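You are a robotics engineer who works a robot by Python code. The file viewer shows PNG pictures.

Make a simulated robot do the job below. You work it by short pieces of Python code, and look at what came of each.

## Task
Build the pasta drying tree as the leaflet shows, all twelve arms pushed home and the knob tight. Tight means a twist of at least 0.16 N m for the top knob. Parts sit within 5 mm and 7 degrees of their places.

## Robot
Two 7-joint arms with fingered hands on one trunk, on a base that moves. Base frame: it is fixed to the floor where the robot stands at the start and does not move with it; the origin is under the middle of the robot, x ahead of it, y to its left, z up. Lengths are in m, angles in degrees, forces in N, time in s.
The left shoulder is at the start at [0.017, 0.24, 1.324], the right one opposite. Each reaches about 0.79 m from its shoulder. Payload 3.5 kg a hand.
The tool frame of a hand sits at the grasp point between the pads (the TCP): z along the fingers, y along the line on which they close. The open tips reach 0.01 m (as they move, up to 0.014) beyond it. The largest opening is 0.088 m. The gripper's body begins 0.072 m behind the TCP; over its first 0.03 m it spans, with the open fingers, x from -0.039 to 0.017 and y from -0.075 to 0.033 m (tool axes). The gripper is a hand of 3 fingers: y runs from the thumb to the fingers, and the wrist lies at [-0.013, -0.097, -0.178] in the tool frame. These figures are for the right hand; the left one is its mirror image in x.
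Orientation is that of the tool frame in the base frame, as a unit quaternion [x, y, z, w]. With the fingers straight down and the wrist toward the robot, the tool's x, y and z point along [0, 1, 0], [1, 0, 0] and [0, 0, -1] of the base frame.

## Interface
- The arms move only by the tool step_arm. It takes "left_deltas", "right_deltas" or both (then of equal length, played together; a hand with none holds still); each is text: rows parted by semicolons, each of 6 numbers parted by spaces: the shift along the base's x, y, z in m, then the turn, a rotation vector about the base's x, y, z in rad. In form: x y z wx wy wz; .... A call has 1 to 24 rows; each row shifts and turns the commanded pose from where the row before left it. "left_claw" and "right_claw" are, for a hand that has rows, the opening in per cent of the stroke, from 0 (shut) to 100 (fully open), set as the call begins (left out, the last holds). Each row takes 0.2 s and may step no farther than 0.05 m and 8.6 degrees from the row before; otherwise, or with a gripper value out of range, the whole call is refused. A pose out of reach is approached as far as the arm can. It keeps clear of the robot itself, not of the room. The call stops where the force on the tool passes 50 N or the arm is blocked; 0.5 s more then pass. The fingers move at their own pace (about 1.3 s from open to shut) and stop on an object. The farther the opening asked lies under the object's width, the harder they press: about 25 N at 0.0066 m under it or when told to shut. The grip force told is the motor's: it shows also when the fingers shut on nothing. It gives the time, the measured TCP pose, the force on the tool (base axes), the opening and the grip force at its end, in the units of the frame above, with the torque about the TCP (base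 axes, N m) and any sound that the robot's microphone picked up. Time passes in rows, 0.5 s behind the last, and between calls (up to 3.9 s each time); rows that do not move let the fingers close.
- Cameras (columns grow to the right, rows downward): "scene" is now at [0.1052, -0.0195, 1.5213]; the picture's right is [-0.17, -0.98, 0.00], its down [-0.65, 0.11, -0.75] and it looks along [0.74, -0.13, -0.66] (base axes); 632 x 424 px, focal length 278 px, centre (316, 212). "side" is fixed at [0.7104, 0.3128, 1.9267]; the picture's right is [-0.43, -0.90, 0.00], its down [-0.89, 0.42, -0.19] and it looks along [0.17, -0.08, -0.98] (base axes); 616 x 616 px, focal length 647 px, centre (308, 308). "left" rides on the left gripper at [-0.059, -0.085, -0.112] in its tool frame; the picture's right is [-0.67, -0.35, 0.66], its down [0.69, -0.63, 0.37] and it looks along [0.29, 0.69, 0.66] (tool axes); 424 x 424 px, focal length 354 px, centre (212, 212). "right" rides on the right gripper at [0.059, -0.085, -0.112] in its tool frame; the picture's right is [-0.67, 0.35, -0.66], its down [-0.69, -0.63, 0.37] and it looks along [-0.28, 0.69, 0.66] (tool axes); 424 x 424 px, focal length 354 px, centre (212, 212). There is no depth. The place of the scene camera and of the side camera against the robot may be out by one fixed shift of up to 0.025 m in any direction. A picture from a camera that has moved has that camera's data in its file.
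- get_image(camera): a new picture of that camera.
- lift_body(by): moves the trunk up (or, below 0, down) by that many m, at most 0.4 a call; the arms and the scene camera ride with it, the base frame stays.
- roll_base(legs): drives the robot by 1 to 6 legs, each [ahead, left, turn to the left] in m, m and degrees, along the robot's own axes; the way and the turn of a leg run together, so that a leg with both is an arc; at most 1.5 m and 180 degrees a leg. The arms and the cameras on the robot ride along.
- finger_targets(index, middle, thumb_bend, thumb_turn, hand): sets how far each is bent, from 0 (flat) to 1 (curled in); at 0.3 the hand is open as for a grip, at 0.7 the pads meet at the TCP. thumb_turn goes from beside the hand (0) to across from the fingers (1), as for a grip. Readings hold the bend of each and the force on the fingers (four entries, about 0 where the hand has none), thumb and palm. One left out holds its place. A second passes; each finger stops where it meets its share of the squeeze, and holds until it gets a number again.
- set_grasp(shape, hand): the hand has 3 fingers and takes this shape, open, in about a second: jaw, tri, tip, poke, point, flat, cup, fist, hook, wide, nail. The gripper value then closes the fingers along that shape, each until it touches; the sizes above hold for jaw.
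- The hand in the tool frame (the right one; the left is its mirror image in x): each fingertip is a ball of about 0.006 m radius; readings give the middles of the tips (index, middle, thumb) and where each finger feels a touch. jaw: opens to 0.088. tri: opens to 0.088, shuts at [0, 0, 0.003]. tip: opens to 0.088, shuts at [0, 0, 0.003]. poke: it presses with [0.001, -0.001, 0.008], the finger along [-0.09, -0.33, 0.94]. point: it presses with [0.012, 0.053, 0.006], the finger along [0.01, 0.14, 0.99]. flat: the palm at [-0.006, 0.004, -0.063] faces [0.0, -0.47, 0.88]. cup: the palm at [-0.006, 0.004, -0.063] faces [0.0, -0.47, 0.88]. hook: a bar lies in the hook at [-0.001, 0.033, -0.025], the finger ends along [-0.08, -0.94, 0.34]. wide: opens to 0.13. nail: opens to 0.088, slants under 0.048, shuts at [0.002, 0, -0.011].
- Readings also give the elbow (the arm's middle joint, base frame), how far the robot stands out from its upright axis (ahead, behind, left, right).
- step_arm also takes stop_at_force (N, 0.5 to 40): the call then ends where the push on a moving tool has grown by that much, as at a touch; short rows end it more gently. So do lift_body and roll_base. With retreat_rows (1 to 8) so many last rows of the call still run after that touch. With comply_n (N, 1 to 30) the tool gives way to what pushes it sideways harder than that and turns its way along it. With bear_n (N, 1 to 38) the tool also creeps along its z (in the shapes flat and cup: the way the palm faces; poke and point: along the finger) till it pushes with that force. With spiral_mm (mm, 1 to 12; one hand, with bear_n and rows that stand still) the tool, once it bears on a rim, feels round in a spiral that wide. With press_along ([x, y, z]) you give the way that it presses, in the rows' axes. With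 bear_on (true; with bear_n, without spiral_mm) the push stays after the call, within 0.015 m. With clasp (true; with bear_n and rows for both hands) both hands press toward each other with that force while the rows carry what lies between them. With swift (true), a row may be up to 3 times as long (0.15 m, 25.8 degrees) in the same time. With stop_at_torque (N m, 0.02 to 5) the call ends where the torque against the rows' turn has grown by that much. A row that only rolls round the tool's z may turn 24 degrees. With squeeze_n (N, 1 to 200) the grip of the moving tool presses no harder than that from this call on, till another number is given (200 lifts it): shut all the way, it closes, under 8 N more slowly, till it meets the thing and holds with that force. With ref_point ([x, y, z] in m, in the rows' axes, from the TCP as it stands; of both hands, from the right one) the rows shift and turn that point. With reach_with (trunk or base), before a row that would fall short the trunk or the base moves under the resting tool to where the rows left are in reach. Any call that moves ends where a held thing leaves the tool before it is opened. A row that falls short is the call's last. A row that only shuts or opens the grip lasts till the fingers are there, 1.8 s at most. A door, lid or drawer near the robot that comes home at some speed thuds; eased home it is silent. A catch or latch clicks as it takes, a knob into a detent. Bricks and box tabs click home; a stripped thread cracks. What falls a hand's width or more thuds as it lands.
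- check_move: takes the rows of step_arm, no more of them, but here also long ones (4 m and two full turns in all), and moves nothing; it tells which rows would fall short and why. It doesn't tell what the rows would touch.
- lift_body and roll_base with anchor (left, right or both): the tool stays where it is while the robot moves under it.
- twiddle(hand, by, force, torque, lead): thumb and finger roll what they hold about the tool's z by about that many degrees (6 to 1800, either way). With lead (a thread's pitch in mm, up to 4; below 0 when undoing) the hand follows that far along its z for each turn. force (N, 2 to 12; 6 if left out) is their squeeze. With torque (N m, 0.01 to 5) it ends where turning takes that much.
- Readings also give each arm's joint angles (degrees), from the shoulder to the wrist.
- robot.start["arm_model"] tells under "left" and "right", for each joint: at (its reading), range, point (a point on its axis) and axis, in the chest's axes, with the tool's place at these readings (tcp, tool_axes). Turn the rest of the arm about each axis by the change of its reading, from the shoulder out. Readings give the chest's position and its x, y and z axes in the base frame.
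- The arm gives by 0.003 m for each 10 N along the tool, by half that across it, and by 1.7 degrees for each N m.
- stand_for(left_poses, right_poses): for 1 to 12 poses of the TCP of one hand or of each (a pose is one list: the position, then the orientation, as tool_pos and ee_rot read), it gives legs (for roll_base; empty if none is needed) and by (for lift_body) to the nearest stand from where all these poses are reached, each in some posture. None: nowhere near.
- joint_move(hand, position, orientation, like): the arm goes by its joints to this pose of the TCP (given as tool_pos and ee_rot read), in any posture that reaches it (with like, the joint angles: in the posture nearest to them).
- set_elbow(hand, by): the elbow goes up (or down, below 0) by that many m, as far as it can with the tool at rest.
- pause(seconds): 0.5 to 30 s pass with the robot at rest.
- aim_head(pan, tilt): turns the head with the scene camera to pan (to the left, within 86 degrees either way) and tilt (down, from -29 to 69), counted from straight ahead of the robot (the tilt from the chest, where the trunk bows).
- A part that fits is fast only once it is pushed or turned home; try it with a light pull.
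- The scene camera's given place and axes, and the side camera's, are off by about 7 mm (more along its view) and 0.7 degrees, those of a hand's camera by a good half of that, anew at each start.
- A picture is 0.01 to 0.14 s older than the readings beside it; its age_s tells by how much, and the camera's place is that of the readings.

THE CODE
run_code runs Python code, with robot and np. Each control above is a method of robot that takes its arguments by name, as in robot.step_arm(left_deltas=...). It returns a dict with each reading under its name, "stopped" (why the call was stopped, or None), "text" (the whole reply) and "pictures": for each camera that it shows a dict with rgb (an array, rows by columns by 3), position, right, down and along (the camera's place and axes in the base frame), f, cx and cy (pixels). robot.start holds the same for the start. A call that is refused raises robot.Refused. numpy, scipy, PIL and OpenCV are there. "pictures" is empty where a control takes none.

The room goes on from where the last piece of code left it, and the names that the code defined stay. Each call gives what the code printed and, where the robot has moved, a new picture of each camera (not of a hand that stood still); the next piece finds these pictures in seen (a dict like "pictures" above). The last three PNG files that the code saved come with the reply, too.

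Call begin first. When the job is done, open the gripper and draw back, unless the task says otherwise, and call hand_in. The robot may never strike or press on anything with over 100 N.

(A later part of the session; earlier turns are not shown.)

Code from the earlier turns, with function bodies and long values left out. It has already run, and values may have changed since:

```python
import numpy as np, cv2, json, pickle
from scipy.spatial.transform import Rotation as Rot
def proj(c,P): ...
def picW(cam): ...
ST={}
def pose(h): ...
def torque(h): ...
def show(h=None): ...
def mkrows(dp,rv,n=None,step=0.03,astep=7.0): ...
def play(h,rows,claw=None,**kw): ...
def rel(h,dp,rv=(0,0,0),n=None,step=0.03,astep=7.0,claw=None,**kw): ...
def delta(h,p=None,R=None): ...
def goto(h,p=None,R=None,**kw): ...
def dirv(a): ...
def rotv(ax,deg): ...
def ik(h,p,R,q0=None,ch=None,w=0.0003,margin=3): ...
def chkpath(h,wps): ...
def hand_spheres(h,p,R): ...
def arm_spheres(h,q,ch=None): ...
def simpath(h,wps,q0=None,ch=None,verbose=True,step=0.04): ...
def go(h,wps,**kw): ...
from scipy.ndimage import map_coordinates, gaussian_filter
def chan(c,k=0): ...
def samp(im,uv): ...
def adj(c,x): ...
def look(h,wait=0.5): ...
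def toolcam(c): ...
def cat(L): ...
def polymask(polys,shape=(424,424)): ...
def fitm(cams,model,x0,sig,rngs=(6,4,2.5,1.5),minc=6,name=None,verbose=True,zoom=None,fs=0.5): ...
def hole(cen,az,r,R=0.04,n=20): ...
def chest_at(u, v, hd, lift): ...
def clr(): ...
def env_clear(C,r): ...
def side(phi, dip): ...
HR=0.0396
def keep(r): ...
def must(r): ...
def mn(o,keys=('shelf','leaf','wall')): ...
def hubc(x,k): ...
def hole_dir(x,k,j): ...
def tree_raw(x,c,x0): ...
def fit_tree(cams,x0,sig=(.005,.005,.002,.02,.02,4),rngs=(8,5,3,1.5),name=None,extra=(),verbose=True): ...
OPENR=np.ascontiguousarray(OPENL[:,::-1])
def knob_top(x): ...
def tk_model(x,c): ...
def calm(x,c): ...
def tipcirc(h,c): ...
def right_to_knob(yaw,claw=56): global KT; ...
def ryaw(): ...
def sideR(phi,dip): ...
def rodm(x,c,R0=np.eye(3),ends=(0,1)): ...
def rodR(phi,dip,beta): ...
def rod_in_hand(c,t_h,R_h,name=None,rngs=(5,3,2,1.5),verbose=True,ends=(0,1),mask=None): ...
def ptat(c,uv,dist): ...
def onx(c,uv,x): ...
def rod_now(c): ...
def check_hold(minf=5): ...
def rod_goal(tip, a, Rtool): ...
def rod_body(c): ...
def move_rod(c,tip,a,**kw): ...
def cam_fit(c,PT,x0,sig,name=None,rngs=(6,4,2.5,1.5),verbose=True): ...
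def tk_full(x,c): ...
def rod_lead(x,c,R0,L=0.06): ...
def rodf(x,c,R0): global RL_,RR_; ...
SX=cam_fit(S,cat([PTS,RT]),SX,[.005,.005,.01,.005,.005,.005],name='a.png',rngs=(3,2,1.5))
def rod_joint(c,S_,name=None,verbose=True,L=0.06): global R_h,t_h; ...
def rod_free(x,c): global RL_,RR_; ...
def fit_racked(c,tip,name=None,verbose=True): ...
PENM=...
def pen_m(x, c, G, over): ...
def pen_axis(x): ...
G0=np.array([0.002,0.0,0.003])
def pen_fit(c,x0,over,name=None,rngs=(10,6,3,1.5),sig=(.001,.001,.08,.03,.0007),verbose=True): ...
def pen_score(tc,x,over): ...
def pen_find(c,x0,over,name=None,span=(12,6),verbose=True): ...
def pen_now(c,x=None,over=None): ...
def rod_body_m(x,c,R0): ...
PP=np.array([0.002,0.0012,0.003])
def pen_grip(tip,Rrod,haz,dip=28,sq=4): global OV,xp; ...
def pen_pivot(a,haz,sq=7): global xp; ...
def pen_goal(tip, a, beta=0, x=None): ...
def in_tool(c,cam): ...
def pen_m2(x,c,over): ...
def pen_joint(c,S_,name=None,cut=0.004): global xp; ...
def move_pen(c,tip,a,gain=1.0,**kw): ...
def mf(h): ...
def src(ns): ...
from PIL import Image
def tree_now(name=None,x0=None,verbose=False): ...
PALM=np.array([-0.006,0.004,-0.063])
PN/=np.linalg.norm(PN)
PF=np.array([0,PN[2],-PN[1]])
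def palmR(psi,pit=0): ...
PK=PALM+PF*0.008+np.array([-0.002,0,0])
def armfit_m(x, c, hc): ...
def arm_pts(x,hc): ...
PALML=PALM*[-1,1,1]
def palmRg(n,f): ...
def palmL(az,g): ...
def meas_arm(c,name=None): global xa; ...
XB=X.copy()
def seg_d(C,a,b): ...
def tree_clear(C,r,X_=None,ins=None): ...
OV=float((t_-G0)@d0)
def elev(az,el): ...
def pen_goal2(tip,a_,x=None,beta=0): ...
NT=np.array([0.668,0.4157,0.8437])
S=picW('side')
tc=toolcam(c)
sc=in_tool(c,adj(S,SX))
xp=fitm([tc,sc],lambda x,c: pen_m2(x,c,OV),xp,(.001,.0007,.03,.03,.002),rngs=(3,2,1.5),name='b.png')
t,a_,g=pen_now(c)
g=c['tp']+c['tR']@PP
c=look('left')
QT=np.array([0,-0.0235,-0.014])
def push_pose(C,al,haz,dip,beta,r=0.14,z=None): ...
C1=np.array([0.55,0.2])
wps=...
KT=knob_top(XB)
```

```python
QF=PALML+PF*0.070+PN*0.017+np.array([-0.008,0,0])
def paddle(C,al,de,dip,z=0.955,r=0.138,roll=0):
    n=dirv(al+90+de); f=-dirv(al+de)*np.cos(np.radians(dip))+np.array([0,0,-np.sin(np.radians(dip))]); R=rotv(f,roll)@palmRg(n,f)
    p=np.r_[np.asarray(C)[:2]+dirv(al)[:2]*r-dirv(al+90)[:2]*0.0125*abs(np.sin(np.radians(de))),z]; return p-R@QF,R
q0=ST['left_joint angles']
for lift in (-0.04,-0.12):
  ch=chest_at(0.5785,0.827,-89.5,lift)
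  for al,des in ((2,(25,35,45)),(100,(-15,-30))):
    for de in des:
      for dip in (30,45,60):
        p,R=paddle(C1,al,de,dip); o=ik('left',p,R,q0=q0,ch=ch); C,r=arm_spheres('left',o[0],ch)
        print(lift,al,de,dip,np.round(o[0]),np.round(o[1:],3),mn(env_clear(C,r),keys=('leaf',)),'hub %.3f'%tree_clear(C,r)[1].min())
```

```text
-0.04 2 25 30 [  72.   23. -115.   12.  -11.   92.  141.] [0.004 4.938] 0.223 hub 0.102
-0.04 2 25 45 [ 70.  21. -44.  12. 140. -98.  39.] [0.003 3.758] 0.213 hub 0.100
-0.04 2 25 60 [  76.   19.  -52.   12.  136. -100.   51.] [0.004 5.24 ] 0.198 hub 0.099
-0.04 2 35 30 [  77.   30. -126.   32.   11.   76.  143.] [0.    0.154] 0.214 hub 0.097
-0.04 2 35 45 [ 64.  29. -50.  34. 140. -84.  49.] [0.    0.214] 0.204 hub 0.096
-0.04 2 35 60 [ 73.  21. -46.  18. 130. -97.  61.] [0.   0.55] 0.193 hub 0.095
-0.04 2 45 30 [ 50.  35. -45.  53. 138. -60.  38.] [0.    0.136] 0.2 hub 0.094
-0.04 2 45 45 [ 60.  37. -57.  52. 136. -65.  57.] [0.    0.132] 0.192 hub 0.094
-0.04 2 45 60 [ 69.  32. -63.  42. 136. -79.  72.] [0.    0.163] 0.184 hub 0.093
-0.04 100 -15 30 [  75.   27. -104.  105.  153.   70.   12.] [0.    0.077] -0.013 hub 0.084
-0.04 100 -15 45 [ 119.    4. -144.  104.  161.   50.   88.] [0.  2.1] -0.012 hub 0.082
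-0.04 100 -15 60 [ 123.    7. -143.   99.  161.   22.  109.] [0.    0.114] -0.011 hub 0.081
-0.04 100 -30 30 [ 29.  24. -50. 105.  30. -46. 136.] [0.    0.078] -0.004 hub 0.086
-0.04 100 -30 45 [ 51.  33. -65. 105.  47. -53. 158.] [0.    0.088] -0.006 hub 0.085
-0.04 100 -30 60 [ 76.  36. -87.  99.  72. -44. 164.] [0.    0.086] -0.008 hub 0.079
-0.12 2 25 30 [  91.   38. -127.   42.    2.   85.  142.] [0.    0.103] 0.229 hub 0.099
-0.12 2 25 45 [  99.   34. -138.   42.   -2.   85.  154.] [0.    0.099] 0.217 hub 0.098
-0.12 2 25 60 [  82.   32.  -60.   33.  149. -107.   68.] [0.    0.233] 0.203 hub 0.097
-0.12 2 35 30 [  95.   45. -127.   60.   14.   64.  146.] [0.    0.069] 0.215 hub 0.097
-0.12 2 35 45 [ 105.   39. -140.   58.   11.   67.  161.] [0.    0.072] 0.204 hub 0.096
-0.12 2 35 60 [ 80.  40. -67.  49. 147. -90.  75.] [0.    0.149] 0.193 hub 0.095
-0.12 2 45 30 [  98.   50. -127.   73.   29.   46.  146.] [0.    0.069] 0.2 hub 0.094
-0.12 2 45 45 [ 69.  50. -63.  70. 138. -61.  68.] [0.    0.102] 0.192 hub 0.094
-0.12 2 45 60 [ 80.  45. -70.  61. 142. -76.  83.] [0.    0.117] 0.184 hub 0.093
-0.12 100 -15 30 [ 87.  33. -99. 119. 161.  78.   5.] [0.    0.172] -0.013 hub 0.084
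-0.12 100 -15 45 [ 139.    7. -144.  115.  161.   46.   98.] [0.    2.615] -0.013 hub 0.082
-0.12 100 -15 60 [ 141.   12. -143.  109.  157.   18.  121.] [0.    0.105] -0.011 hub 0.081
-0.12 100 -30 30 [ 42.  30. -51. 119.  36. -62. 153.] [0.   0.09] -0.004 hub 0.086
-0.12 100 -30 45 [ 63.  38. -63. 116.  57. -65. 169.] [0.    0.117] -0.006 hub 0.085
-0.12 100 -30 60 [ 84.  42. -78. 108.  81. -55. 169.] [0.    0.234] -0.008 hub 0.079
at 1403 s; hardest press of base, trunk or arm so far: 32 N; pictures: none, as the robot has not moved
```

```python
_hs_jaw=hand_spheres
SHAPE={'left':'jaw','right':'flat'}
def hand_spheres(h,p,R):
    if SHAPE[h]!='flat': return _hs_jaw(h,p,R)
    C,r=_hs_jaw(h,np.zeros(3),np.eye(3)); sx=-1 if h=='left' else 1
    L=[(PALM+PF*s+PN*n+[x,0,0],rr) for s,n,x,rr in [(0.086,0.009,0.0144,0.008),(0.095,0.007,-0.003,0.008),(0.065,0.003,0.0144,0.009),(0.068,0.002,-0.003,0.009),(0.04,-0.004,0.014,0.01),(0.04,-0.004,-0.004,0.01),(0.046,0.004,0.049,0.008),(0.02,0.004,0.04,0.011),(-0.005,0.002,0.028,0.016),(0.008,-0.016,0.003,0.021),(-0.025,-0.018,0.003,0.023)]]
    C2=np.array([c*[sx,1,1] for c,_ in L]); r2=np.array([x for _,x in L])
    C=np.r_[C2,C[5:]]; r=np.r_[r2,r[5:]]
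    return C@R.T+p,r
SHAPE['left']='flat'
def pad_wps(C,a0_,a1_,d0=36,d1=-28,dip=32,n=6,**kw):
    return [paddle(C,al,np.interp(al,[5,105],[d0,d1]),dip,**kw) for al in np.linspace(a0_,a1_,n)]
for dip in (25,35):
  for C in ([0.537,0.207],[0.555,0.195]):
    wps=pad_wps(C,0,105,dip=dip); print(dip,C)
    simpath('left',[(wps[0][0]+[0.03,0.03,0.04],wps[0][1])]+wps)
print(chkpath('left',[(wps[0][0]+[0.03,0.03,0.04],wps[0][1])]+wps))
```

```text
25 [0.537, 0.207]
   [0.714 0.286 1.012] [  83.   44. -123.   56.   14.   68.  136.] err 0.000 0.0 {'counter': 0.099, 'wall': 0.233, 'shelf': 0.264, 'leaf': 0.239, 'tray': 0.065, 'post': 0.098} elbow [0.94 0.51 1.25]
   [0.684 0.256 0.972] [  74.   28. -124.   28.   12.   79.  138.] err 0.000 0.1 {'counter': 0.101, 'wall': 0.203, 'shelf': 0.294, 'leaf': 0.248, 'tray': 0.067, 'post': 0.068} elbow [0.88 0.51 1.18]
   [0.666 0.309 0.972] [  77.   47. -114.   74.   32.   40.  131.] err 0.000 0.1 {'counter': 0.1, 'wall': 0.253, 'shelf': 0.308, 'leaf': 0.208, 'tray': 0.066, 'post': 0.064} elbow [0.96 0.52 1.23]
   [0.632 0.354 0.972] [ 60.  54. -89.  94.  42.  10. 124.] err 0.000 0.1 {'counter': 0.1, 'wall': 0.299, 'shelf': 0.348, 'leaf': 0.16, 'tray': 0.066, 'post': 0.047} elbow [1.01 0.57 1.19]
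   [0.583 0.385 0.972] [ 38.  45. -63. 105.  29. -18. 135.] err 0.000 0.0 {'counter': 0.1, 'wall': 0.331, 'shelf': 0.374, 'leaf': 0.106, 'tray': 0.076, 'post': 0.05} elbow [1.   0.62 1.09]
   [0.531 0.396 0.972] [ 29.  31. -55. 107.  19. -37. 143.] err 0.000 0.0 {'counter': 0.1, 'wall': 0.346, 'shelf': 0.39, 'leaf': 0.052, 'tray': 0.101, 'post': 0.064} elbow [0.94 0.65 1.03]
   [0.477 0.39  0.972] [ 26.  15. -52. 102.   8. -48. 149.] err 0.000 0.0 {'counter': 0.1, 'wall': 0.344, 'shelf': 0.394, 'leaf': 0.006, 'tray': 0.117, 'post': 0.062} elbow [0.87 0.66 1.  ]
25 [0.555, 0.195]
   [0.732 0.274 1.012] [  81.   42. -123.   48.   11.   74.  136.] err 0.000 0.0 {'counter': 0.099, 'wall': 0.221, 'shelf': 0.26, 'leaf': 0.26, 'tray': 0.065, 'post': 0.116} elbow [0.94 0.51 1.24]
   [0.702 0.244 0.972] [  70.   23. -124.   12.    8.   88.  140.] err 0.001 1.6 {'counter': 0.101, 'wall': 0.192, 'shelf': 0.291, 'leaf': 0.267, 'tray': 0.067, 'post': 0.088} elbow [0.86 0.51 1.15]
   [0.684 0.297 0.972] [  77.   47. -116.   69.   29.   45.  133.] err 0.000 0.1 {'counter': 0.1, 'wall': 0.241, 'shelf': 0.305, 'leaf': 0.228, 'tray': 0.066, 'post': 0.082} elbow [0.96 0.52 1.23]
   [0.65  0.342 0.972] [ 65.  55. -95.  91.  42.  17. 124.] err 0.000 0.1 {'counter': 0.1, 'wall': 0.287, 'shelf': 0.341, 'leaf': 0.18, 'tray': 0.066, 'post': 0.059} elbow [1.01 0.56 1.2 ]
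   [0.601 0.373 0.972] [ 41.  48. -65. 103.  31. -14. 134.] err 0.000 0.1 {'counter': 0.1, 'wall': 0.319, 'shelf': 0.367, 'leaf': 0.127, 'tray': 0.07, 'post': 0.045} elbow [1.   0.61 1.11]
   [0.549 0.384 0.972] [ 31.  34. -55. 106.  21. -34. 143.] err 0.000 0.0 {'counter': 0.1, 'wall': 0.334, 'shelf': 0.382, 'leaf': 0.073, 'tray': 0.09, 'post': 0.052} elbow [0.96 0.64 1.04]
   [0.495 0.378 0.972] [ 27.  19. -52. 102.  10. -46. 148.] err 0.000 0.0 {'counter': 0.1, 'wall': 0.332, 'shelf': 0.386, 'leaf': 0.017, 'tray': 0.113, 'post': 0.05} elbow [0.88 0.66 1.  ]
35 [0.537, 0.207]
   [0.711 0.284 1.019] [  90.   42. -133.   58.   14.   66.  145.] err 0.000 0.0 {'counter': 0.096, 'wall': 0.235, 'shelf': 0.233, 'leaf': 0.237, 'tray': 0.062, 'post': 0.098} elbow [0.92 0.5  1.28]
   [0.681 0.254 0.979] [  81.   28. -132.   34.   13.   74.  148.] err 0.000 0.0 {'counter': 0.098, 'wall': 0.205, 'shelf': 0.263, 'leaf': 0.245, 'tray': 0.064, 'post': 0.068} elbow [0.87 0.5  1.21]
   [0.664 0.306 0.979] [  87.   45. -124.   76.   31.   37.  144.] err 0.000 0.0 {'counter': 0.098, 'wall': 0.256, 'shelf': 0.274, 'leaf': 0.205, 'tray': 0.064, 'post': 0.064} elbow [0.94 0.51 1.27]
   [0.63  0.351 0.979] [  74.   54. -102.   96.   39.    7.  142.] err 0.000 0.1 {'counter': 0.098, 'wall': 0.301, 'shelf': 0.318, 'leaf': 0.157, 'tray': 0.064, 'post': 0.047} elbow [0.99 0.54 1.24]
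   [0.582 0.382 0.979] [ 56.  50. -80. 107.  30. -21. 157.] err 0.000 0.0 {'counter': 0.098, 'wall': 0.333, 'shelf': 0.343, 'leaf': 0.103, 'tray': 0.073, 'post': 0.052} elbow [1.   0.57 1.16]
   [0.53  0.393 0.979] [ 49.  39. -72. 109.  24. -42. 169.] err 0.000 0.0 {'counter': 0.098, 'wall': 0.347, 'shelf': 0.358, 'leaf': 0.05, 'tray': 0.1, 'post': 0.065} elbow [0.96 0.57 1.11]
   [0.476 0.387 0.979] [ 42.  23. -64. 104.  22. -58. 169.] err 0.000 0.0 {'counter': 0.098, 'wall': 0.346, 'shelf': 0.362, 'leaf': 0.006, 'tray': 0.134, 'post': 0.064} elbow [0.89 0.59 1.05]
35 [0.555, 0.195]
   [0.729 0.272 1.019] [  88.   41. -132.   51.   11.   72.  146.] err 0.000 0.0 {'counter': 0.096, 'wall': 0.223, 'shelf': 0.233, 'leaf': 0.258, 'tray': 0.062, 'post': 0.116} elbow [0.92 0.5  1.27]
   [0.699 0.242 0.979] [  75.   23. -134.   15.    8.   87.  149.] err 0.000 0.4 {'counter': 0.098, 'wall': 0.193, 'shelf': 0.267, 'leaf': 0.265, 'tray': 0.064, 'post': 0.087} elbow [0.85 0.5  1.17]
   [0.682 0.294 0.979] [  87.   44. -126.   71.   29.   43.  145.] err 0.000 0.1 {'counter': 0.098, 'wall': 0.244, 'shelf': 0.271, 'leaf': 0.225, 'tray': 0.064, 'post': 0.082} elbow [0.94 0.51 1.27]
   [0.648 0.339 0.979] [  78.   54. -108.   93.   40.   14.  140.] err 0.000 0.0 {'counter': 0.098, 'wall': 0.289, 'shelf': 0.312, 'leaf': 0.178, 'tray': 0.064, 'post': 0.06} elbow [0.99 0.54 1.25]
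   [0.6   0.37  0.979] [ 58.  52. -82. 105.  32. -17. 154.] err 0.000 0.0 {'counter': 0.098, 'wall': 0.321, 'shelf': 0.336, 'leaf': 0.123, 'tray': 0.066, 'post': 0.046} elbow [1.   0.57 1.18]
   [0.548 0.381 0.979] [ 50.  42. -73. 108.  25. -38. 167.] err 0.000 0.0 {'counter': 0.098, 'wall': 0.335, 'shelf': 0.35, 'leaf': 0.071, 'tray': 0.087, 'post': 0.053} elbow [0.97 0.57 1.12]
   [0.494 0.375 0.979] [ 44.  27. -64. 104.  24. -55. 169.] err 0.000 0.0 {'counter': 0.098, 'wall': 0.334, 'shelf': 0.354, 'leaf': 0.016, 'tray': 0.122, 'post': 0.052} elbow [0.91 0.58 1.07]
every row is in reach
left fingertips at the last pose, as now bent (base frame): [[0.746, 0.276, 0.973], [0.746, 0.284, 0.961], [0.73, 0.299, 0.984]]
at 1403 s; hardest press of base, trunk or arm so far: 32 N; pictures: scene, side
```

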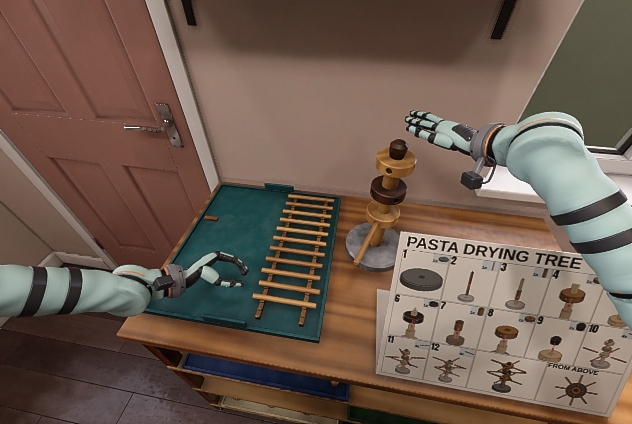

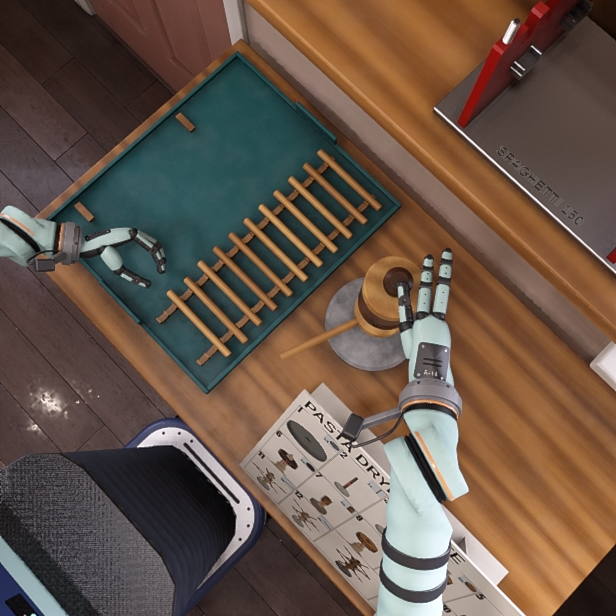

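```python
def shape(h,s):
    keep(robot.set_grasp(shape=s,hand=h)); SHAPE[h]=s
def de_at(al): return np.interp(al,[5,100],[36,-32])
DIPP=27
def pad(C,al,**kw): return paddle(C,al,de_at(al),DIPP,**kw)
must(rel('left',[0.0,0,0.07],n=3)); shape('left','flat')
CA=hubc(XB,0); pa,Rp=pad(CA,71.4-9)
wps=[(pa+[0.07,0.02,0.05],Rp),(pa+[0.015,0,0.0],Rp)]
simpath('left',wps); print(chkpath('left',wps))
must(go('left',wps,stop_at_force=3)); show('left')
RPm=palmR(-45); KT=knob_top(XB); p=KT-RPm@PK
must(go('right',[(p+[0,0,0.04],RPm),(p+[0,0,0.022],RPm)],stop_at_force=3))
cr=look('right'); cr.pop('mask',None); X=fit_tree([cr],XB,sig=(.005,.005,.001,.01,.01,2),name='a.png'); print(knob_top(X)-KT); clr()
```

```text
[0.659 0.405 1.023] [ 42.  64. -64. 115.  70. -12. 102.] err 0.000 0.0 {'counter': 0.15, 'wall': 0.351, 'shelf': 0.339, 'leaf': 0.155, 'tray': 0.116, 'post': 0.103} elbow [1.06 0.64 1.17]
   [0.604 0.385 0.973] [ 39.  49. -62. 104.  63. -16. 103.] err 0.000 0.0 {'counter': 0.1, 'wall': 0.331, 'shelf': 0.363, 'leaf': 0.123, 'tray': 0.07, 'post': 0.055} elbow [1.01 0.62 1.11]
every row is in reach
left fingertips at the last pose, as now bent (base frame): [[0.88, 0.266, 0.955], [0.88, 0.267, 0.934], [0.888, 0.286, 0.998]]
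left p [0.605  0.3856 0.9737] y [-0.02  -0.916 -0.4  ] z [-0.969  0.117 -0.22 ] F [-0.2  0.2 -0.4] T [-0.02 -0.03  0.03] open 0.0001 grip 0.1 q [34.7, 46.4, -55.9, 104.4, 66.3, -21.6, 98.1]
fit [ 0.5365  0.2079 -0.0024 -0.0048  0.0003 69.1393] sd [0.0001 0.0004 0.0002 0.002  0.0027 0.3099] n 63 med|r| 0.28 inl 0.89
[ 0.0001  0.0013 -0.0003]
left {'counter': 0.102, 'wall': 0.333, 'shelf': 0.363, 'leaf': 0.122, 'tray': 0.071, 'post': 0.057} elbow [1.01 0.63 1.09]
right {'counter': 0.252, 'wall': 0.169, 'shelf': 0.148, 'leaf': 0.06, 'tray': 0.305, 'post': 0.011} elbow [0.27 0.53 1.13]
at 1421 s; hardest press of base, trunk or arm so far: 32 N; pictures: scene, right, left, side, a.png
```

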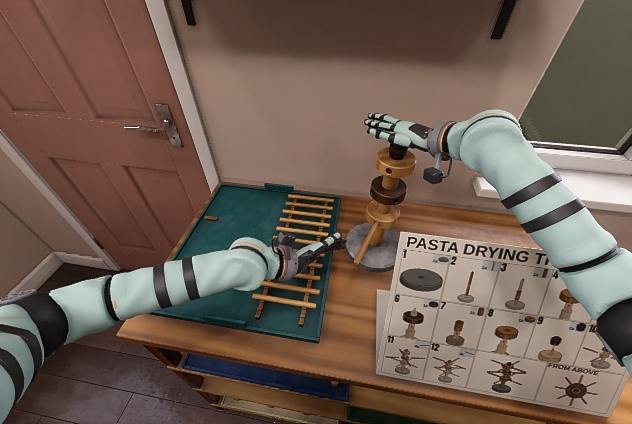

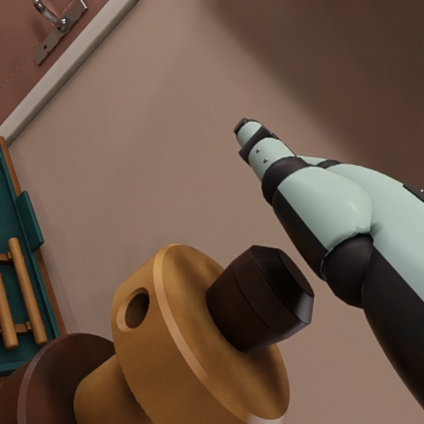

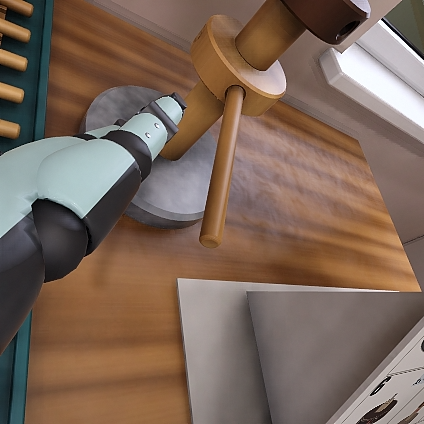

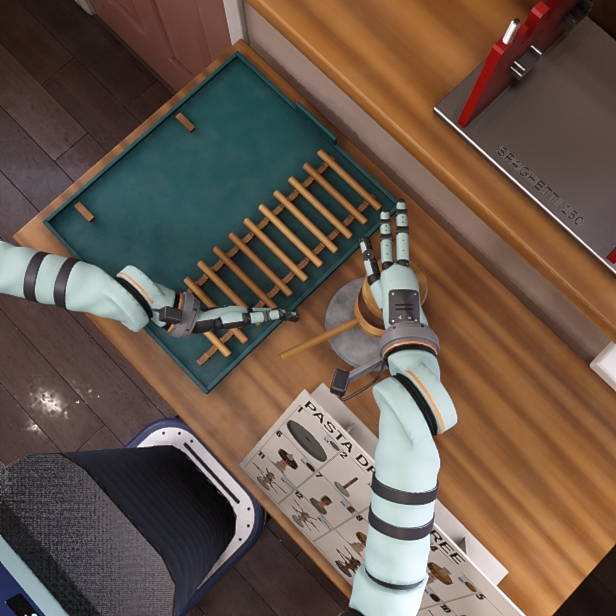

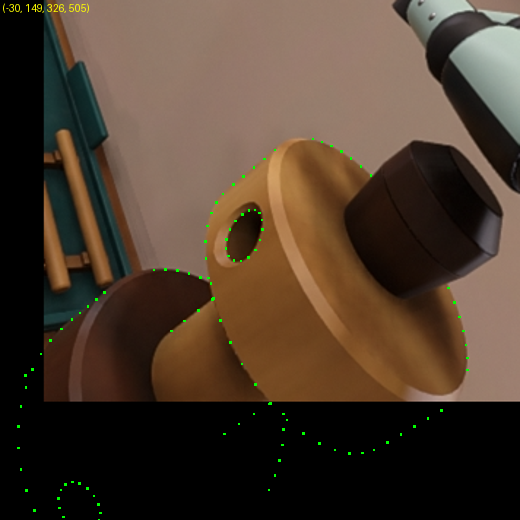

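```python
def palm_xy(): 
    p1,R1=pose('right'); return p1+R1@PK
def palm_down(X_,N=11):
    KT=knob_top(X_); d=KT+[0,0,0.008]-palm_xy()
    must(rel('right',d,n=3,stop_at_force=2))
    r=rel('right',[0,0,-0.014],n=7,stop_at_force=2); assert r['stopped']
    must(rel('right',[0,0,0],n=6,bear_n=N,bear_on=True)); print('palm',((palm_xy()-KT)*1000).round(1),mf('right').round(1))
XB=X.copy(); palm_down(XB)
C0=np.array(XB[:2]); K0=palm_xy()[:2]
def palm_to(xy,N=11):
    d=np.r_[np.asarray(xy)-palm_xy()[:2],0]; n=max(2,int(np.linalg.norm(d)/0.003)+1)
    must(play('right',[np.r_[d/n,0,0,0]]*n+[np.zeros(6)]*2,bear_n=N,bear_on=True))
al=71.4
palm_to(K0-dirv(al+90)[:2]*0.010); print('bias',mf('right').round(1))
CA=np.r_[C0-dirv(al+90)[:2]*0.004,0]
must(go('left',[pad(CA,al-6)],stop_at_force=3))
for al in (72,76,80,84):
    p,R=pad(CA,al); dp,rv=delta('left',p,R); rows=mkrows(dp,rv,n=3)+[np.zeros(6)]*2
    must(play('left',rows,stop_at_force=12))
    Rq=rotv([0,0,1],al); print(al,'L',(Rq.T@mf('left')).round(1),ST['left_finger forces'],'R',(Rq.T@mf('right')).round(1),'Tz',torque('right').round(2))
```

```text
STOPPED: stopped in row 6 (right hand): the force on the tool changed by as much as was asked; the commanded pose now l
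palm [-0.6  0.9  0. ] [ 0.2 -0.3  8.7]
bias [-0.1 -0.2 11.5]
72 L [ 0.1 -0.1 -0.3] [0.0, 0.0, 0.1, 0.0, 0.0, 0.0] R [ 0.2  0.1 11.4] Tz [ 0.13  0.18 -0.01]
76 L [-0.2 -0.4  0. ] [0.7, 0.0, 0.0, 0.1, 0.0, 0.1] R [-0.1  0.2 11.6] Tz [0.16 0.18 0.  ]
80 L [-0.2 -2.7 -0.3] [2.9, 0.0, 0.0, 0.0, 0.0, 0.1] R [ 0.3  1.3 11.5] Tz [0.09 0.1  0.  ]
84 L [-1.3 -5.1 -2.7] [5.5, 0.0, 0.0, 0.0, 0.0, 0.0] R [-0.1  3.3 11.4] Tz [ 0.09 -0.03  0.06]
at 1434 s; hardest press of base, trunk or arm so far: 32 N; pictures: scene, right, left, side
```

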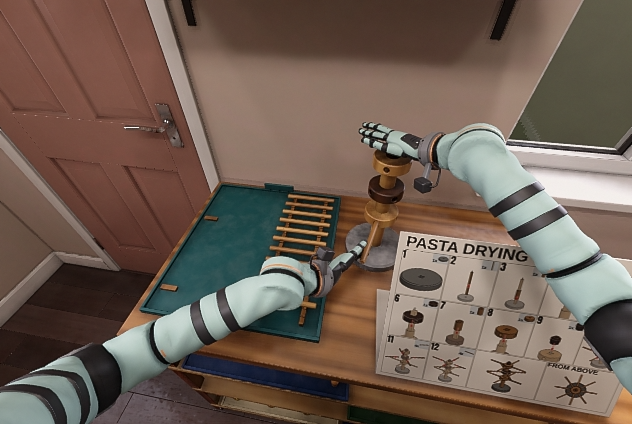

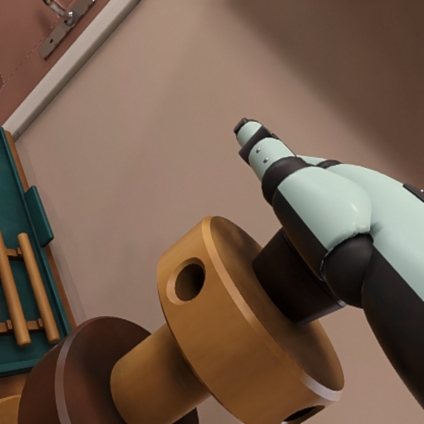

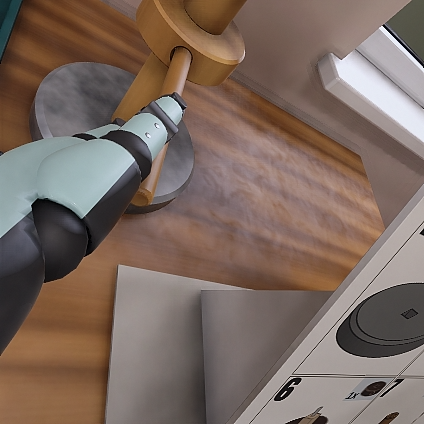

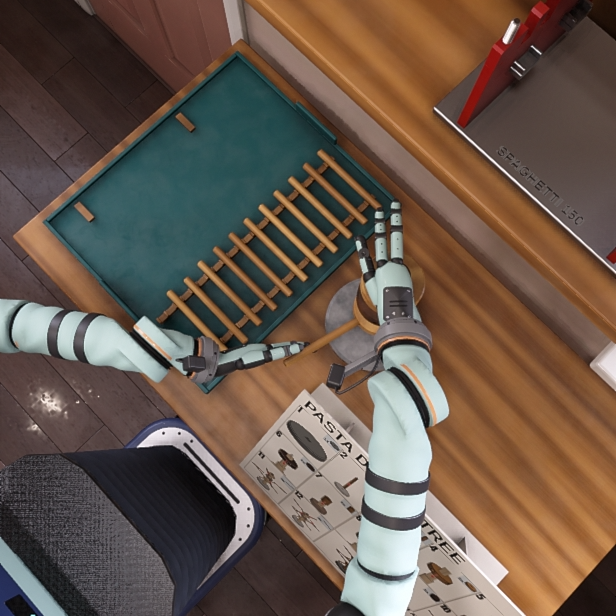

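```python
print(ST['left_bend'],ST['left_fingertips'],ST.get('left_touch'))
RMASK=polymask([[(228,115),(262,110),(310,150),(424,180),(424,424),(395,424),(355,315),(320,290),(255,195)]])
def yaw_r(Xp,name=None,span=(-4,14)):
    cr=look('right',0); cr['mask']=RMASK; cr['sm']=[gaussian_filter(chan(cr,k),0.8) for k in range(3)]
    x=np.array(Xp,float); x=fit_tree([cr],x,sig=(.005,.005,.001,.01,.01,0.01),verbose=False,rngs=(14,8,3,1.5))
    # yaw by darkest hole
    g=gaussian_filter(cr['rgb'].astype(float).mean(2),1.0); best=(1e9,None)
    for yy in np.arange(Xp[5]+span[0],Xp[5]+span[1],0.5):
        y=x.copy(); y[5]=yy; ss=[]
        for j in range(4):
            d=hole_dir(y,2,j); w=cr['position']-(hubc(y,2)+d*HR); w/=np.linalg.norm(w)
            if w@d>0.45:
                P,_=hole(np.zeros(3),yy+90*j,0.0045,R=HR-0.0015,n=12); uv=proj(cr,P+hubc(y,2)); ss.append(samp(g,uv).mean())
        if ss and np.mean(ss)<best[0]: best=(np.mean(ss),yy)
    x[5]=best[1] if best[1] is not None else Xp[5]
    x=fit_tree([cr],x,sig=(.005,.005,.001,.01,.01,2),verbose=False,rngs=(4,3,2,1.5),name=name)
    return x
Xc=XB.copy(); Xc[0]+=0.006; Xc[3]=0.03
Xc=yaw_r(Xc); print(Xc,'knob-palm',((knob_top(Xc)-palm_xy())*1000).round(1))
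for al in (87,90,93,96):
    p,R=pad(CA,al); dp,rv=delta('left',p,R); rows=mkrows(dp,rv,n=3)+[np.zeros(6)]*2
    must(play('left',rows,stop_at_force=12))
    Rq=rotv([0,0,1],al); print(al,'L',(Rq.T@mf('left')).round(1),ST['left_finger forces'],ST['left_bend'],'R',(Rq.T@mf('right')).round(1),'Tz',torque('right').round(2))
    Xc=yaw_r(Xc,'a.png'); print('   ',Xc,'knob-palm',((knob_top(Xc)-palm_xy())*1000).round(1))
    if np.linalg.norm(mf('left'))>11: break
```

```text
[0.01, 0.0, 0.32, 0.0] [[-0.0089, 0.0801, -0.0194], [0.0099, 0.0887, -0.0161], [-0.0338, 0.0482, -0.0403]] [[-0.0126, 0.0694, -0.0292], None, None]
[ 0.5411  0.2061 -0.0023  0.0141 -0.0082 72.448 ] knob-palm [-1.4 -0.4  0.7]
87 L [-0.9 -6.8 -3.5] [7.1, 0.1, 0.1, 0.0, 0.0, 0.1] [0.0, 0.0, 0.32, 0.0] R [ 0.1  4.  10. ] Tz [ 0.15 -0.03  0.05]
    [ 0.5389  0.2067 -0.0024  0.0028 -0.0071 74.2091] knob-palm [-4.7 -0.3  1.1]
90 L [-2.6 -6.5 -5.1] [7.6, 0.0, 0.0, 0.0, 0.0, 0.0] [0.0, 0.0, 0.32, 0.0] R [ 0.7  4.  10.4] Tz [ 0.04 -0.03  0.02]
    [ 0.5355  0.2061 -0.0026  0.0009 -0.0041 76.2806] knob-palm [-8.1 -0.1  0.9]
93 L [-3.6 -5.5 -6. ] [8.5, 0.0, 0.0, 0.1, 0.0, 0.1] [0.0, 0.0, 0.32, 0.0] R [ 0.7  4.2 10.3] Tz [ 0.12 -0.03  0.02]
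    [ 0.5344  0.2055 -0.0027  0.0009 -0.0044 77.7368] knob-palm [-9.1 -0.4  0.8]
96 L [-3.4 -5.3 -5.7] [8.7, 0.0, 0.1, 0.0, 0.1, 0.1] [0.0, 0.0, 0.32, 0.0] R [ 0.2  4.2 10.4] Tz [0.14 0.02 0.03]
    [ 0.5323  0.2045 -0.002   0.0014 -0.0027 80.5812] knob-palm [-11.7  -0.2   0.7]
at 1440 s; hardest press of base, trunk or arm so far: 32 N; pictures: scene, left, side, a.png
```

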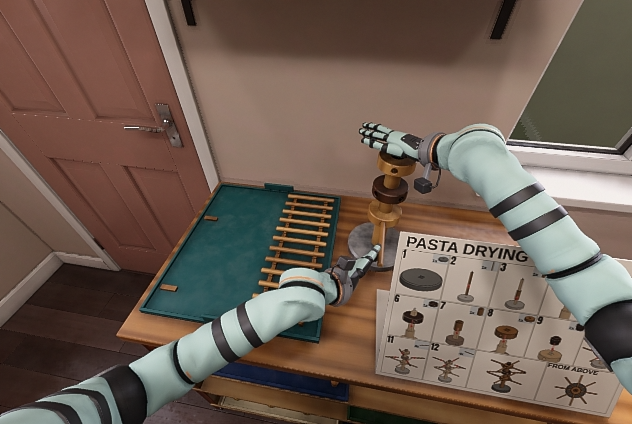

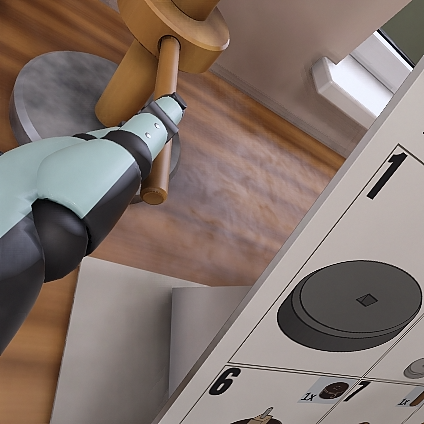

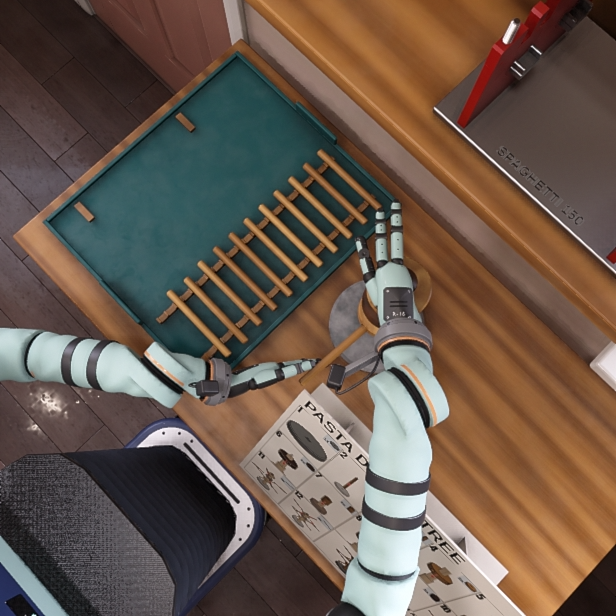

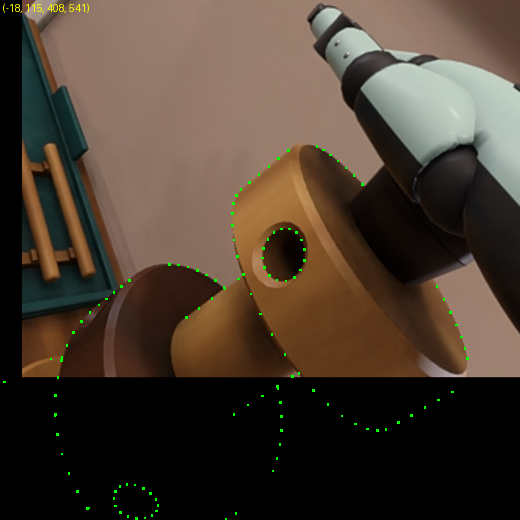

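```python
must(go('left',[pad(CA,88),pad(CA,76)],step=0.006))
must(rel('right',[0,0,0.008],n=6)); must(rel('right',[0,0,0.02],n=3))
must(rel('left',[0.07,0.02,0.03],n=4))
Xc=yaw_r(Xc,'a.png',span=(-5,5)); print(Xc); XB=Xc.copy()
SHAPE['right']='jaw'
HT_=hubc(XB,2)
for dip in (25,32,40):
    print(dip)
    wps=[(HT_+dirv(105)*0.07+[0,0,0.06],sideR(105,dip))]+[(HT_,sideR(ph,dip)) for ph in (100,125,150,175,200)]
    simpath('right',wps)
SHAPE['right']='flat'
```

```text
[ 0.5322  0.2053 -0.0019 -0.0025  0.0027 80.0832]
25
   [0.514 0.273 1.17 ] [ 35. -20. -15. 105. -27. -99. 135.] err 0.000 0.0 {'counter': 0.152, 'wall': 0.192, 'shelf': 0.166, 'leaf': 0.05, 'tray': 0.235, 'post': -0.013} elbow [0.47 0.65 1.04]
   [0.532 0.206 1.11 ] [ 43. -17. -11.  79. -33. -91. 152.] err 0.000 0.0 {'counter': 0.177, 'wall': 0.221, 'shelf': 0.186, 'leaf': 0.048, 'tray': 0.224, 'post': -0.015} elbow [0.46 0.61 1.06]
   [0.532 0.206 1.11 ] [ 37.  -4. -15.  94.  -6. -77. 128.] err 0.000 0.0 {'counter': 0.158, 'wall': 0.201, 'shelf': 0.194, 'leaf': 0.033, 'tray': 0.235, 'post': -0.012} elbow [0.39 0.61 1.03]
   [0.532 0.206 1.11 ] [ 39.  14. -17.  94.  29. -62. 106.] err 0.000 0.0 {'counter': 0.157, 'wall': 0.185, 'shelf': 0.199, 'leaf': 0.027, 'tray': 0.256, 'post': -0.016} elbow [0.3  0.59 1.04]
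   [0.532 0.206 1.11 ] [ 45.  23. -17.  80.  74. -54.  66.] err 0.000 0.0 {'counter': 0.186, 'wall': 0.176, 'shelf': 0.187, 'leaf': 0.015, 'tray': 0.262, 'post': -0.016} elbow [0.26 0.57 1.08]
   [0.532 0.206 1.11 ] [ 59.  19.  -8.  49. 110. -79.  31.] err 0.000 0.0 {'counter': 0.22, 'wall': 0.16, 'shelf': 0.168, 'leaf': 0.012, 'tray': 0.258, 'post': -0.013} elbow [0.3  0.52 1.14]
32
   [0.514 0.273 1.17 ] [  40.  -20.  -12.  103.  -20. -108.  134.] err 0.000 0.0 {'counter': 0.155, 'wall': 0.192, 'shelf': 0.165, 'leaf': 0.053, 'tray': 0.233, 'post': -0.012} elbow [0.47 0.63 1.05]
   [0.532 0.206 1.11 ] [ 47. -17. -10.  78. -25. -99. 150.] err 0.000 0.0 {'counter': 0.184, 'wall': 0.22, 'shelf': 0.17, 'leaf': 0.057, 'tray': 0.234, 'post': -0.018} elbow [0.47 0.6  1.07]
   [0.532 0.206 1.11 ] [ 41.  -5. -14.  93.  -1. -86. 125.] err 0.000 0.0 {'counter': 0.165, 'wall': 0.201, 'shelf': 0.179, 'leaf': 0.049, 'tray': 0.242, 'post': -0.012} elbow [0.4  0.6  1.04]
   [0.532 0.206 1.11 ] [ 41.  10. -13.  94.  31. -73. 101.] err 0.000 0.0 {'counter': 0.163, 'wall': 0.185, 'shelf': 0.188, 'leaf': 0.039, 'tray': 0.257, 'post': -0.016} elbow [0.33 0.59 1.05]
   [0.532 0.206 1.11 ] [ 46.  18. -11.  81.  68. -67.  67.] err 0.000 0.0 {'counter': 0.182, 'wall': 0.175, 'shelf': 0.178, 'leaf': 0.027, 'tray': 0.263, 'post': -0.016} elbow [0.29 0.56 1.08]
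   [0.532 0.206 1.11 ] [ 59.  16.  -3.  53.  99. -84.  34.] err 0.000 0.0 {'counter': 0.219, 'wall': 0.161, 'shelf': 0.153, 'leaf': 0.022, 'tray': 0.258, 'post': -0.015} elbow [0.31 0.52 1.13]
40
   [0.514 0.273 1.17 ] [  45.  -20.  -10.  100.  -13. -119.  135.] err 0.000 0.0 {'counter': 0.161, 'wall': 0.191, 'shelf': 0.162, 'leaf': 0.055, 'tray': 0.233, 'post': -0.012} elbow [0.48 0.61 1.07]
   [0.532 0.206 1.11 ] [  52.  -16.   -8.   75.  -17. -108.  148.] err 0.000 0.0 {'counter': 0.196, 'wall': 0.219, 'shelf': 0.153, 'leaf': 0.065, 'tray': 0.238, 'post': -0.018} elbow [0.47 0.58 1.09]
   [0.532 0.206 1.11 ] [ 45.  -5. -12.  90.   4. -96. 123.] err 0.000 0.0 {'counter': 0.178, 'wall': 0.2, 'shelf': 0.164, 'leaf': 0.057, 'tray': 0.25, 'post': -0.015} elbow [0.41 0.59 1.06]
   [0.532 0.206 1.11 ] [ 44.   6. -11.  92.  32. -84.  99.] err 0.000 0.0 {'counter': 0.174, 'wall': 0.184, 'shelf': 0.174, 'leaf': 0.049, 'tray': 0.258, 'post': -0.016} elbow [0.35 0.58 1.06]
   [0.532 0.206 1.11 ] [ 48.  13.  -7.  81.  63. -78.  68.] err 0.000 0.0 {'counter': 0.186, 'wall': 0.175, 'shelf': 0.164, 'leaf': 0.036, 'tray': 0.264, 'post': -0.017} elbow [0.31 0.56 1.08]
   [0.532 0.206 1.11 ] [ 60.  14.  -0.  56.  90. -89.  37.] err 0.000 0.0 {'counter': 0.221, 'wall': 0.163, 'shelf': 0.134, 'leaf': 0.034, 'tray': 0.259, 'post': -0.017} elbow [0.32 0.52 1.13]
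at 1447 s; hardest press of base, trunk or arm so far: 32 N; pictures: scene, right, left, side, a.png
```

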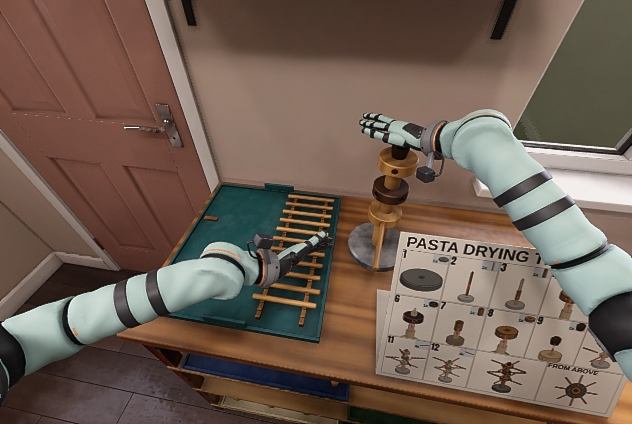

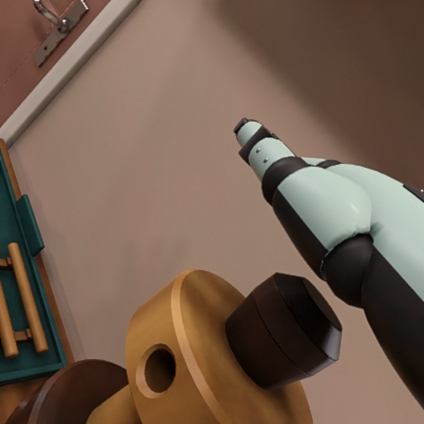

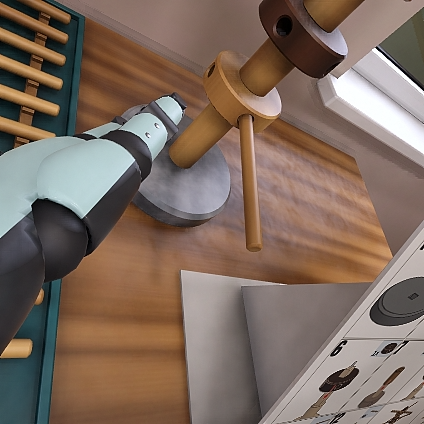

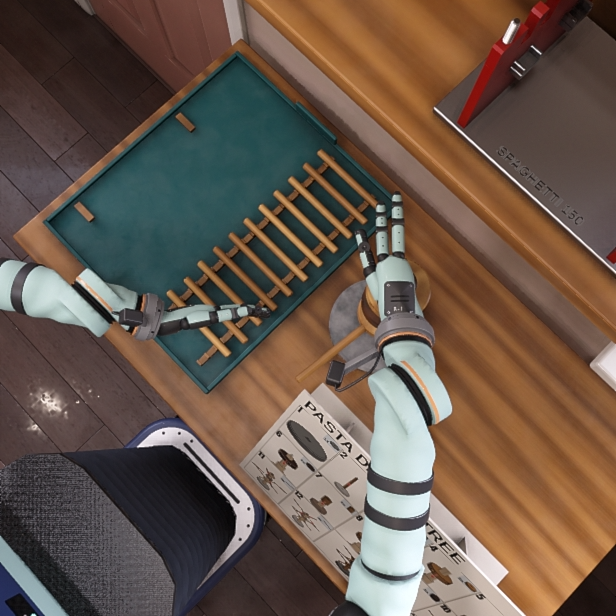

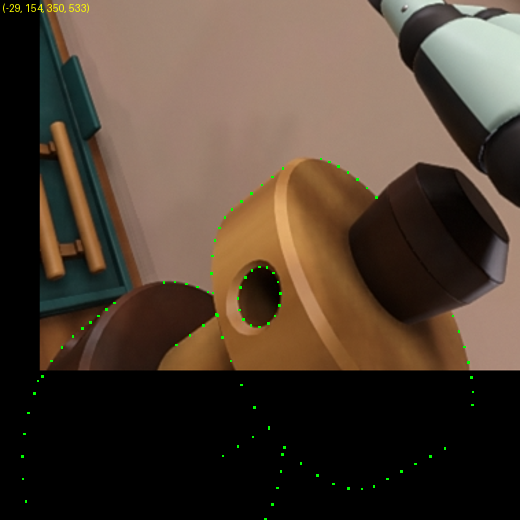

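```python
must(rel('right',dirv(135)*0.075+[0,0,0.04],n=4)); shape('right','jaw')
GH=np.array([-0.002,0,-0.003]); DIPR=33
def hub_pose(Ch,ph): 
    R=sideR(ph,DIPR); return np.asarray(Ch)-R@GH,R
ph=XB[5]+45; p,R=hub_pose(hubc(XB,2),ph)
wps=[(p-R[:,2]*0.07+[0,0,0.02],R),(p-R[:,2]*0.035,R)]
simpath('right',wps); must(go('right',wps,claw=100,squeeze_n=200,stop_at_force=3)); clr(); show('right')
cr=look('right'); cr['mask']=OPENR
X=fit_tree([cr],XB,sig=(.005,.005,.001,.01,.01,2),name='a.png'); print(hubc(X,2)-hubc(XB,2)); print(ST['right_fingertips'])
```

```text
[0.5   0.251 1.168] [  39.  -11.   -6.  109.    4. -100.  114.] err 0.000 0.0 {'counter': 0.158, 'wall': 0.231, 'shelf': 0.147, 'leaf': 0.088, 'tray': 0.25, 'post': 0.028} elbow [0.43 0.61 1.04]
   [0.517 0.227 1.129] [ 38.  -9.  -9. 100.  -0. -91. 118.] err 0.000 0.0 {'counter': 0.163, 'wall': 0.222, 'shelf': 0.182, 'leaf': 0.065, 'tray': 0.256, 'post': -0.005} elbow [0.42 0.61 1.03]
left {'counter': 0.135, 'wall': 0.363, 'shelf': 0.363, 'leaf': 0.13, 'tray': 0.101, 'post': 0.096} elbow [1.03 0.68 1.08]
right {'counter': 0.177, 'wall': 0.222, 'shelf': 0.181, 'leaf': 0.068, 'tray': 0.28, 'post': -0.004} elbow [0.33 0.58 1.06]
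right p [0.5175 0.2266 1.1301] y [-0.82  -0.572 -0.004] z [ 0.483 -0.688 -0.542] F [0.5 0.5 0.1] T [-0.03 -0.02 -0.03] open 0.081 grip 0.1 q [43.8, 9.5, -24.5, 101.2, 16.4, -101.1, 141.3]
fit [ 0.5319  0.2035 -0.002   0.0068 -0.0059 80.0832] sd [0.0002 0.0003 0.0003 0.0024 0.0051 2.    ] n 38 med|r| 0.24 inl 0.82
[ 0.0004 -0.0025 -0.0001]
[[0.0048, 0.05, 0.0016], [-0.0085, 0.0501, 0.0027], [0.0003, -0.0497, 0.0006]]
at 1455 s; hardest press of base, trunk or arm so far: 32 N; pictures: scene, right, side, a.png
```

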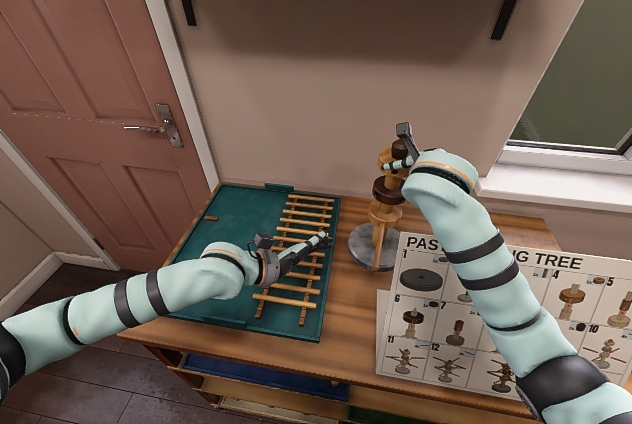

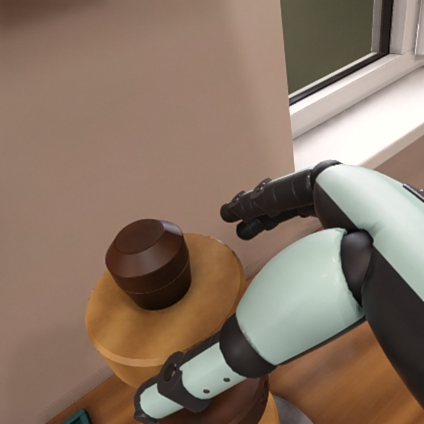

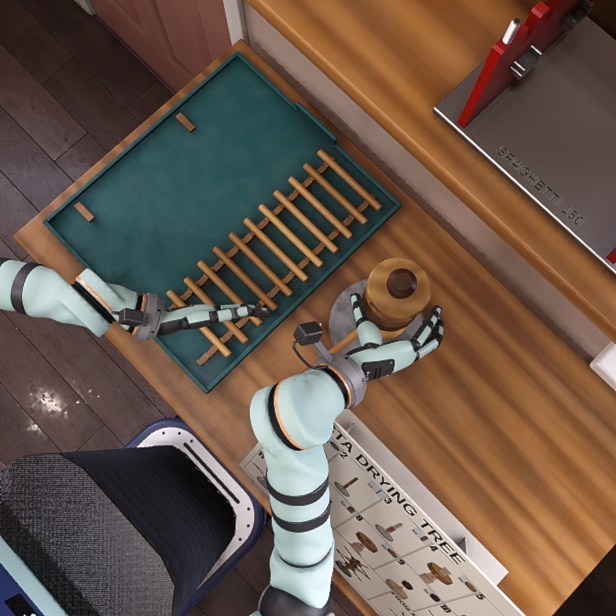

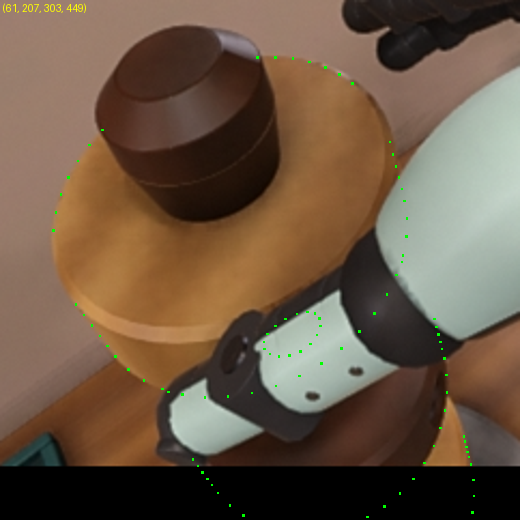

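```python
Ch=(hubc(X,2)+hubc(XB,2))/2; p,R=hub_pose(Ch,ph)
must(goto('right',p,R,n=8,stop_at_force=2.5))
for cl in (90,85,82):
    must(rel('right',[0,0,0],n=4,claw=cl)); print(cl,ST['right_opening'],ST['right_finger forces'],ST.get('right_touch'),(R.T@mf('right')).round(1))
cr=look('right'); cr['mask']=OPENR
X=fit_tree([cr],X,sig=(.005,.005,.001,.01,.01,2),name='a.png'); print(R.T@(hubc(X,2)-cr['tp']))
```

```text
90 0.0789 [5.4, 0.0, 0.0, 0.0, 5.3, 0.1] [[0.0065, 0.0366, -0.0174], None, [0.0017, -0.0358, -0.0159]] [ 0.5  0.  -0.5]
85 0.0788 [11.2, 3.9, 0.0, 0.0, 14.3, 0.0] [[0.0063, 0.038, -0.0153], [-0.0091, 0.0402, 0.0044], [0.0021, -0.0362, -0.014]] [ 0.4  0.1 -0.7]
82 0.0781 [17.9, 6.6, 0.0, 0.1, 23.6, 0.0] [[0.0062, 0.0382, -0.0142], [-0.0093, 0.0402, 0.0047], [0.0022, -0.036, -0.0133]] [ 1.1  0.1 -1.4]
fit [ 0.5331  0.1938 -0.0147  0.0248  0.0083 80.0832] sd [0.0002 0.0003 0.0011 0.0043 0.0066 2.    ] n 23 med|r| 0.38 inl 0.65
[-0.0067  0.0045  0.012 ]
at 1464 s; hardest press of base, trunk or arm so far: 32 N; pictures: scene, right, side, a.png
```

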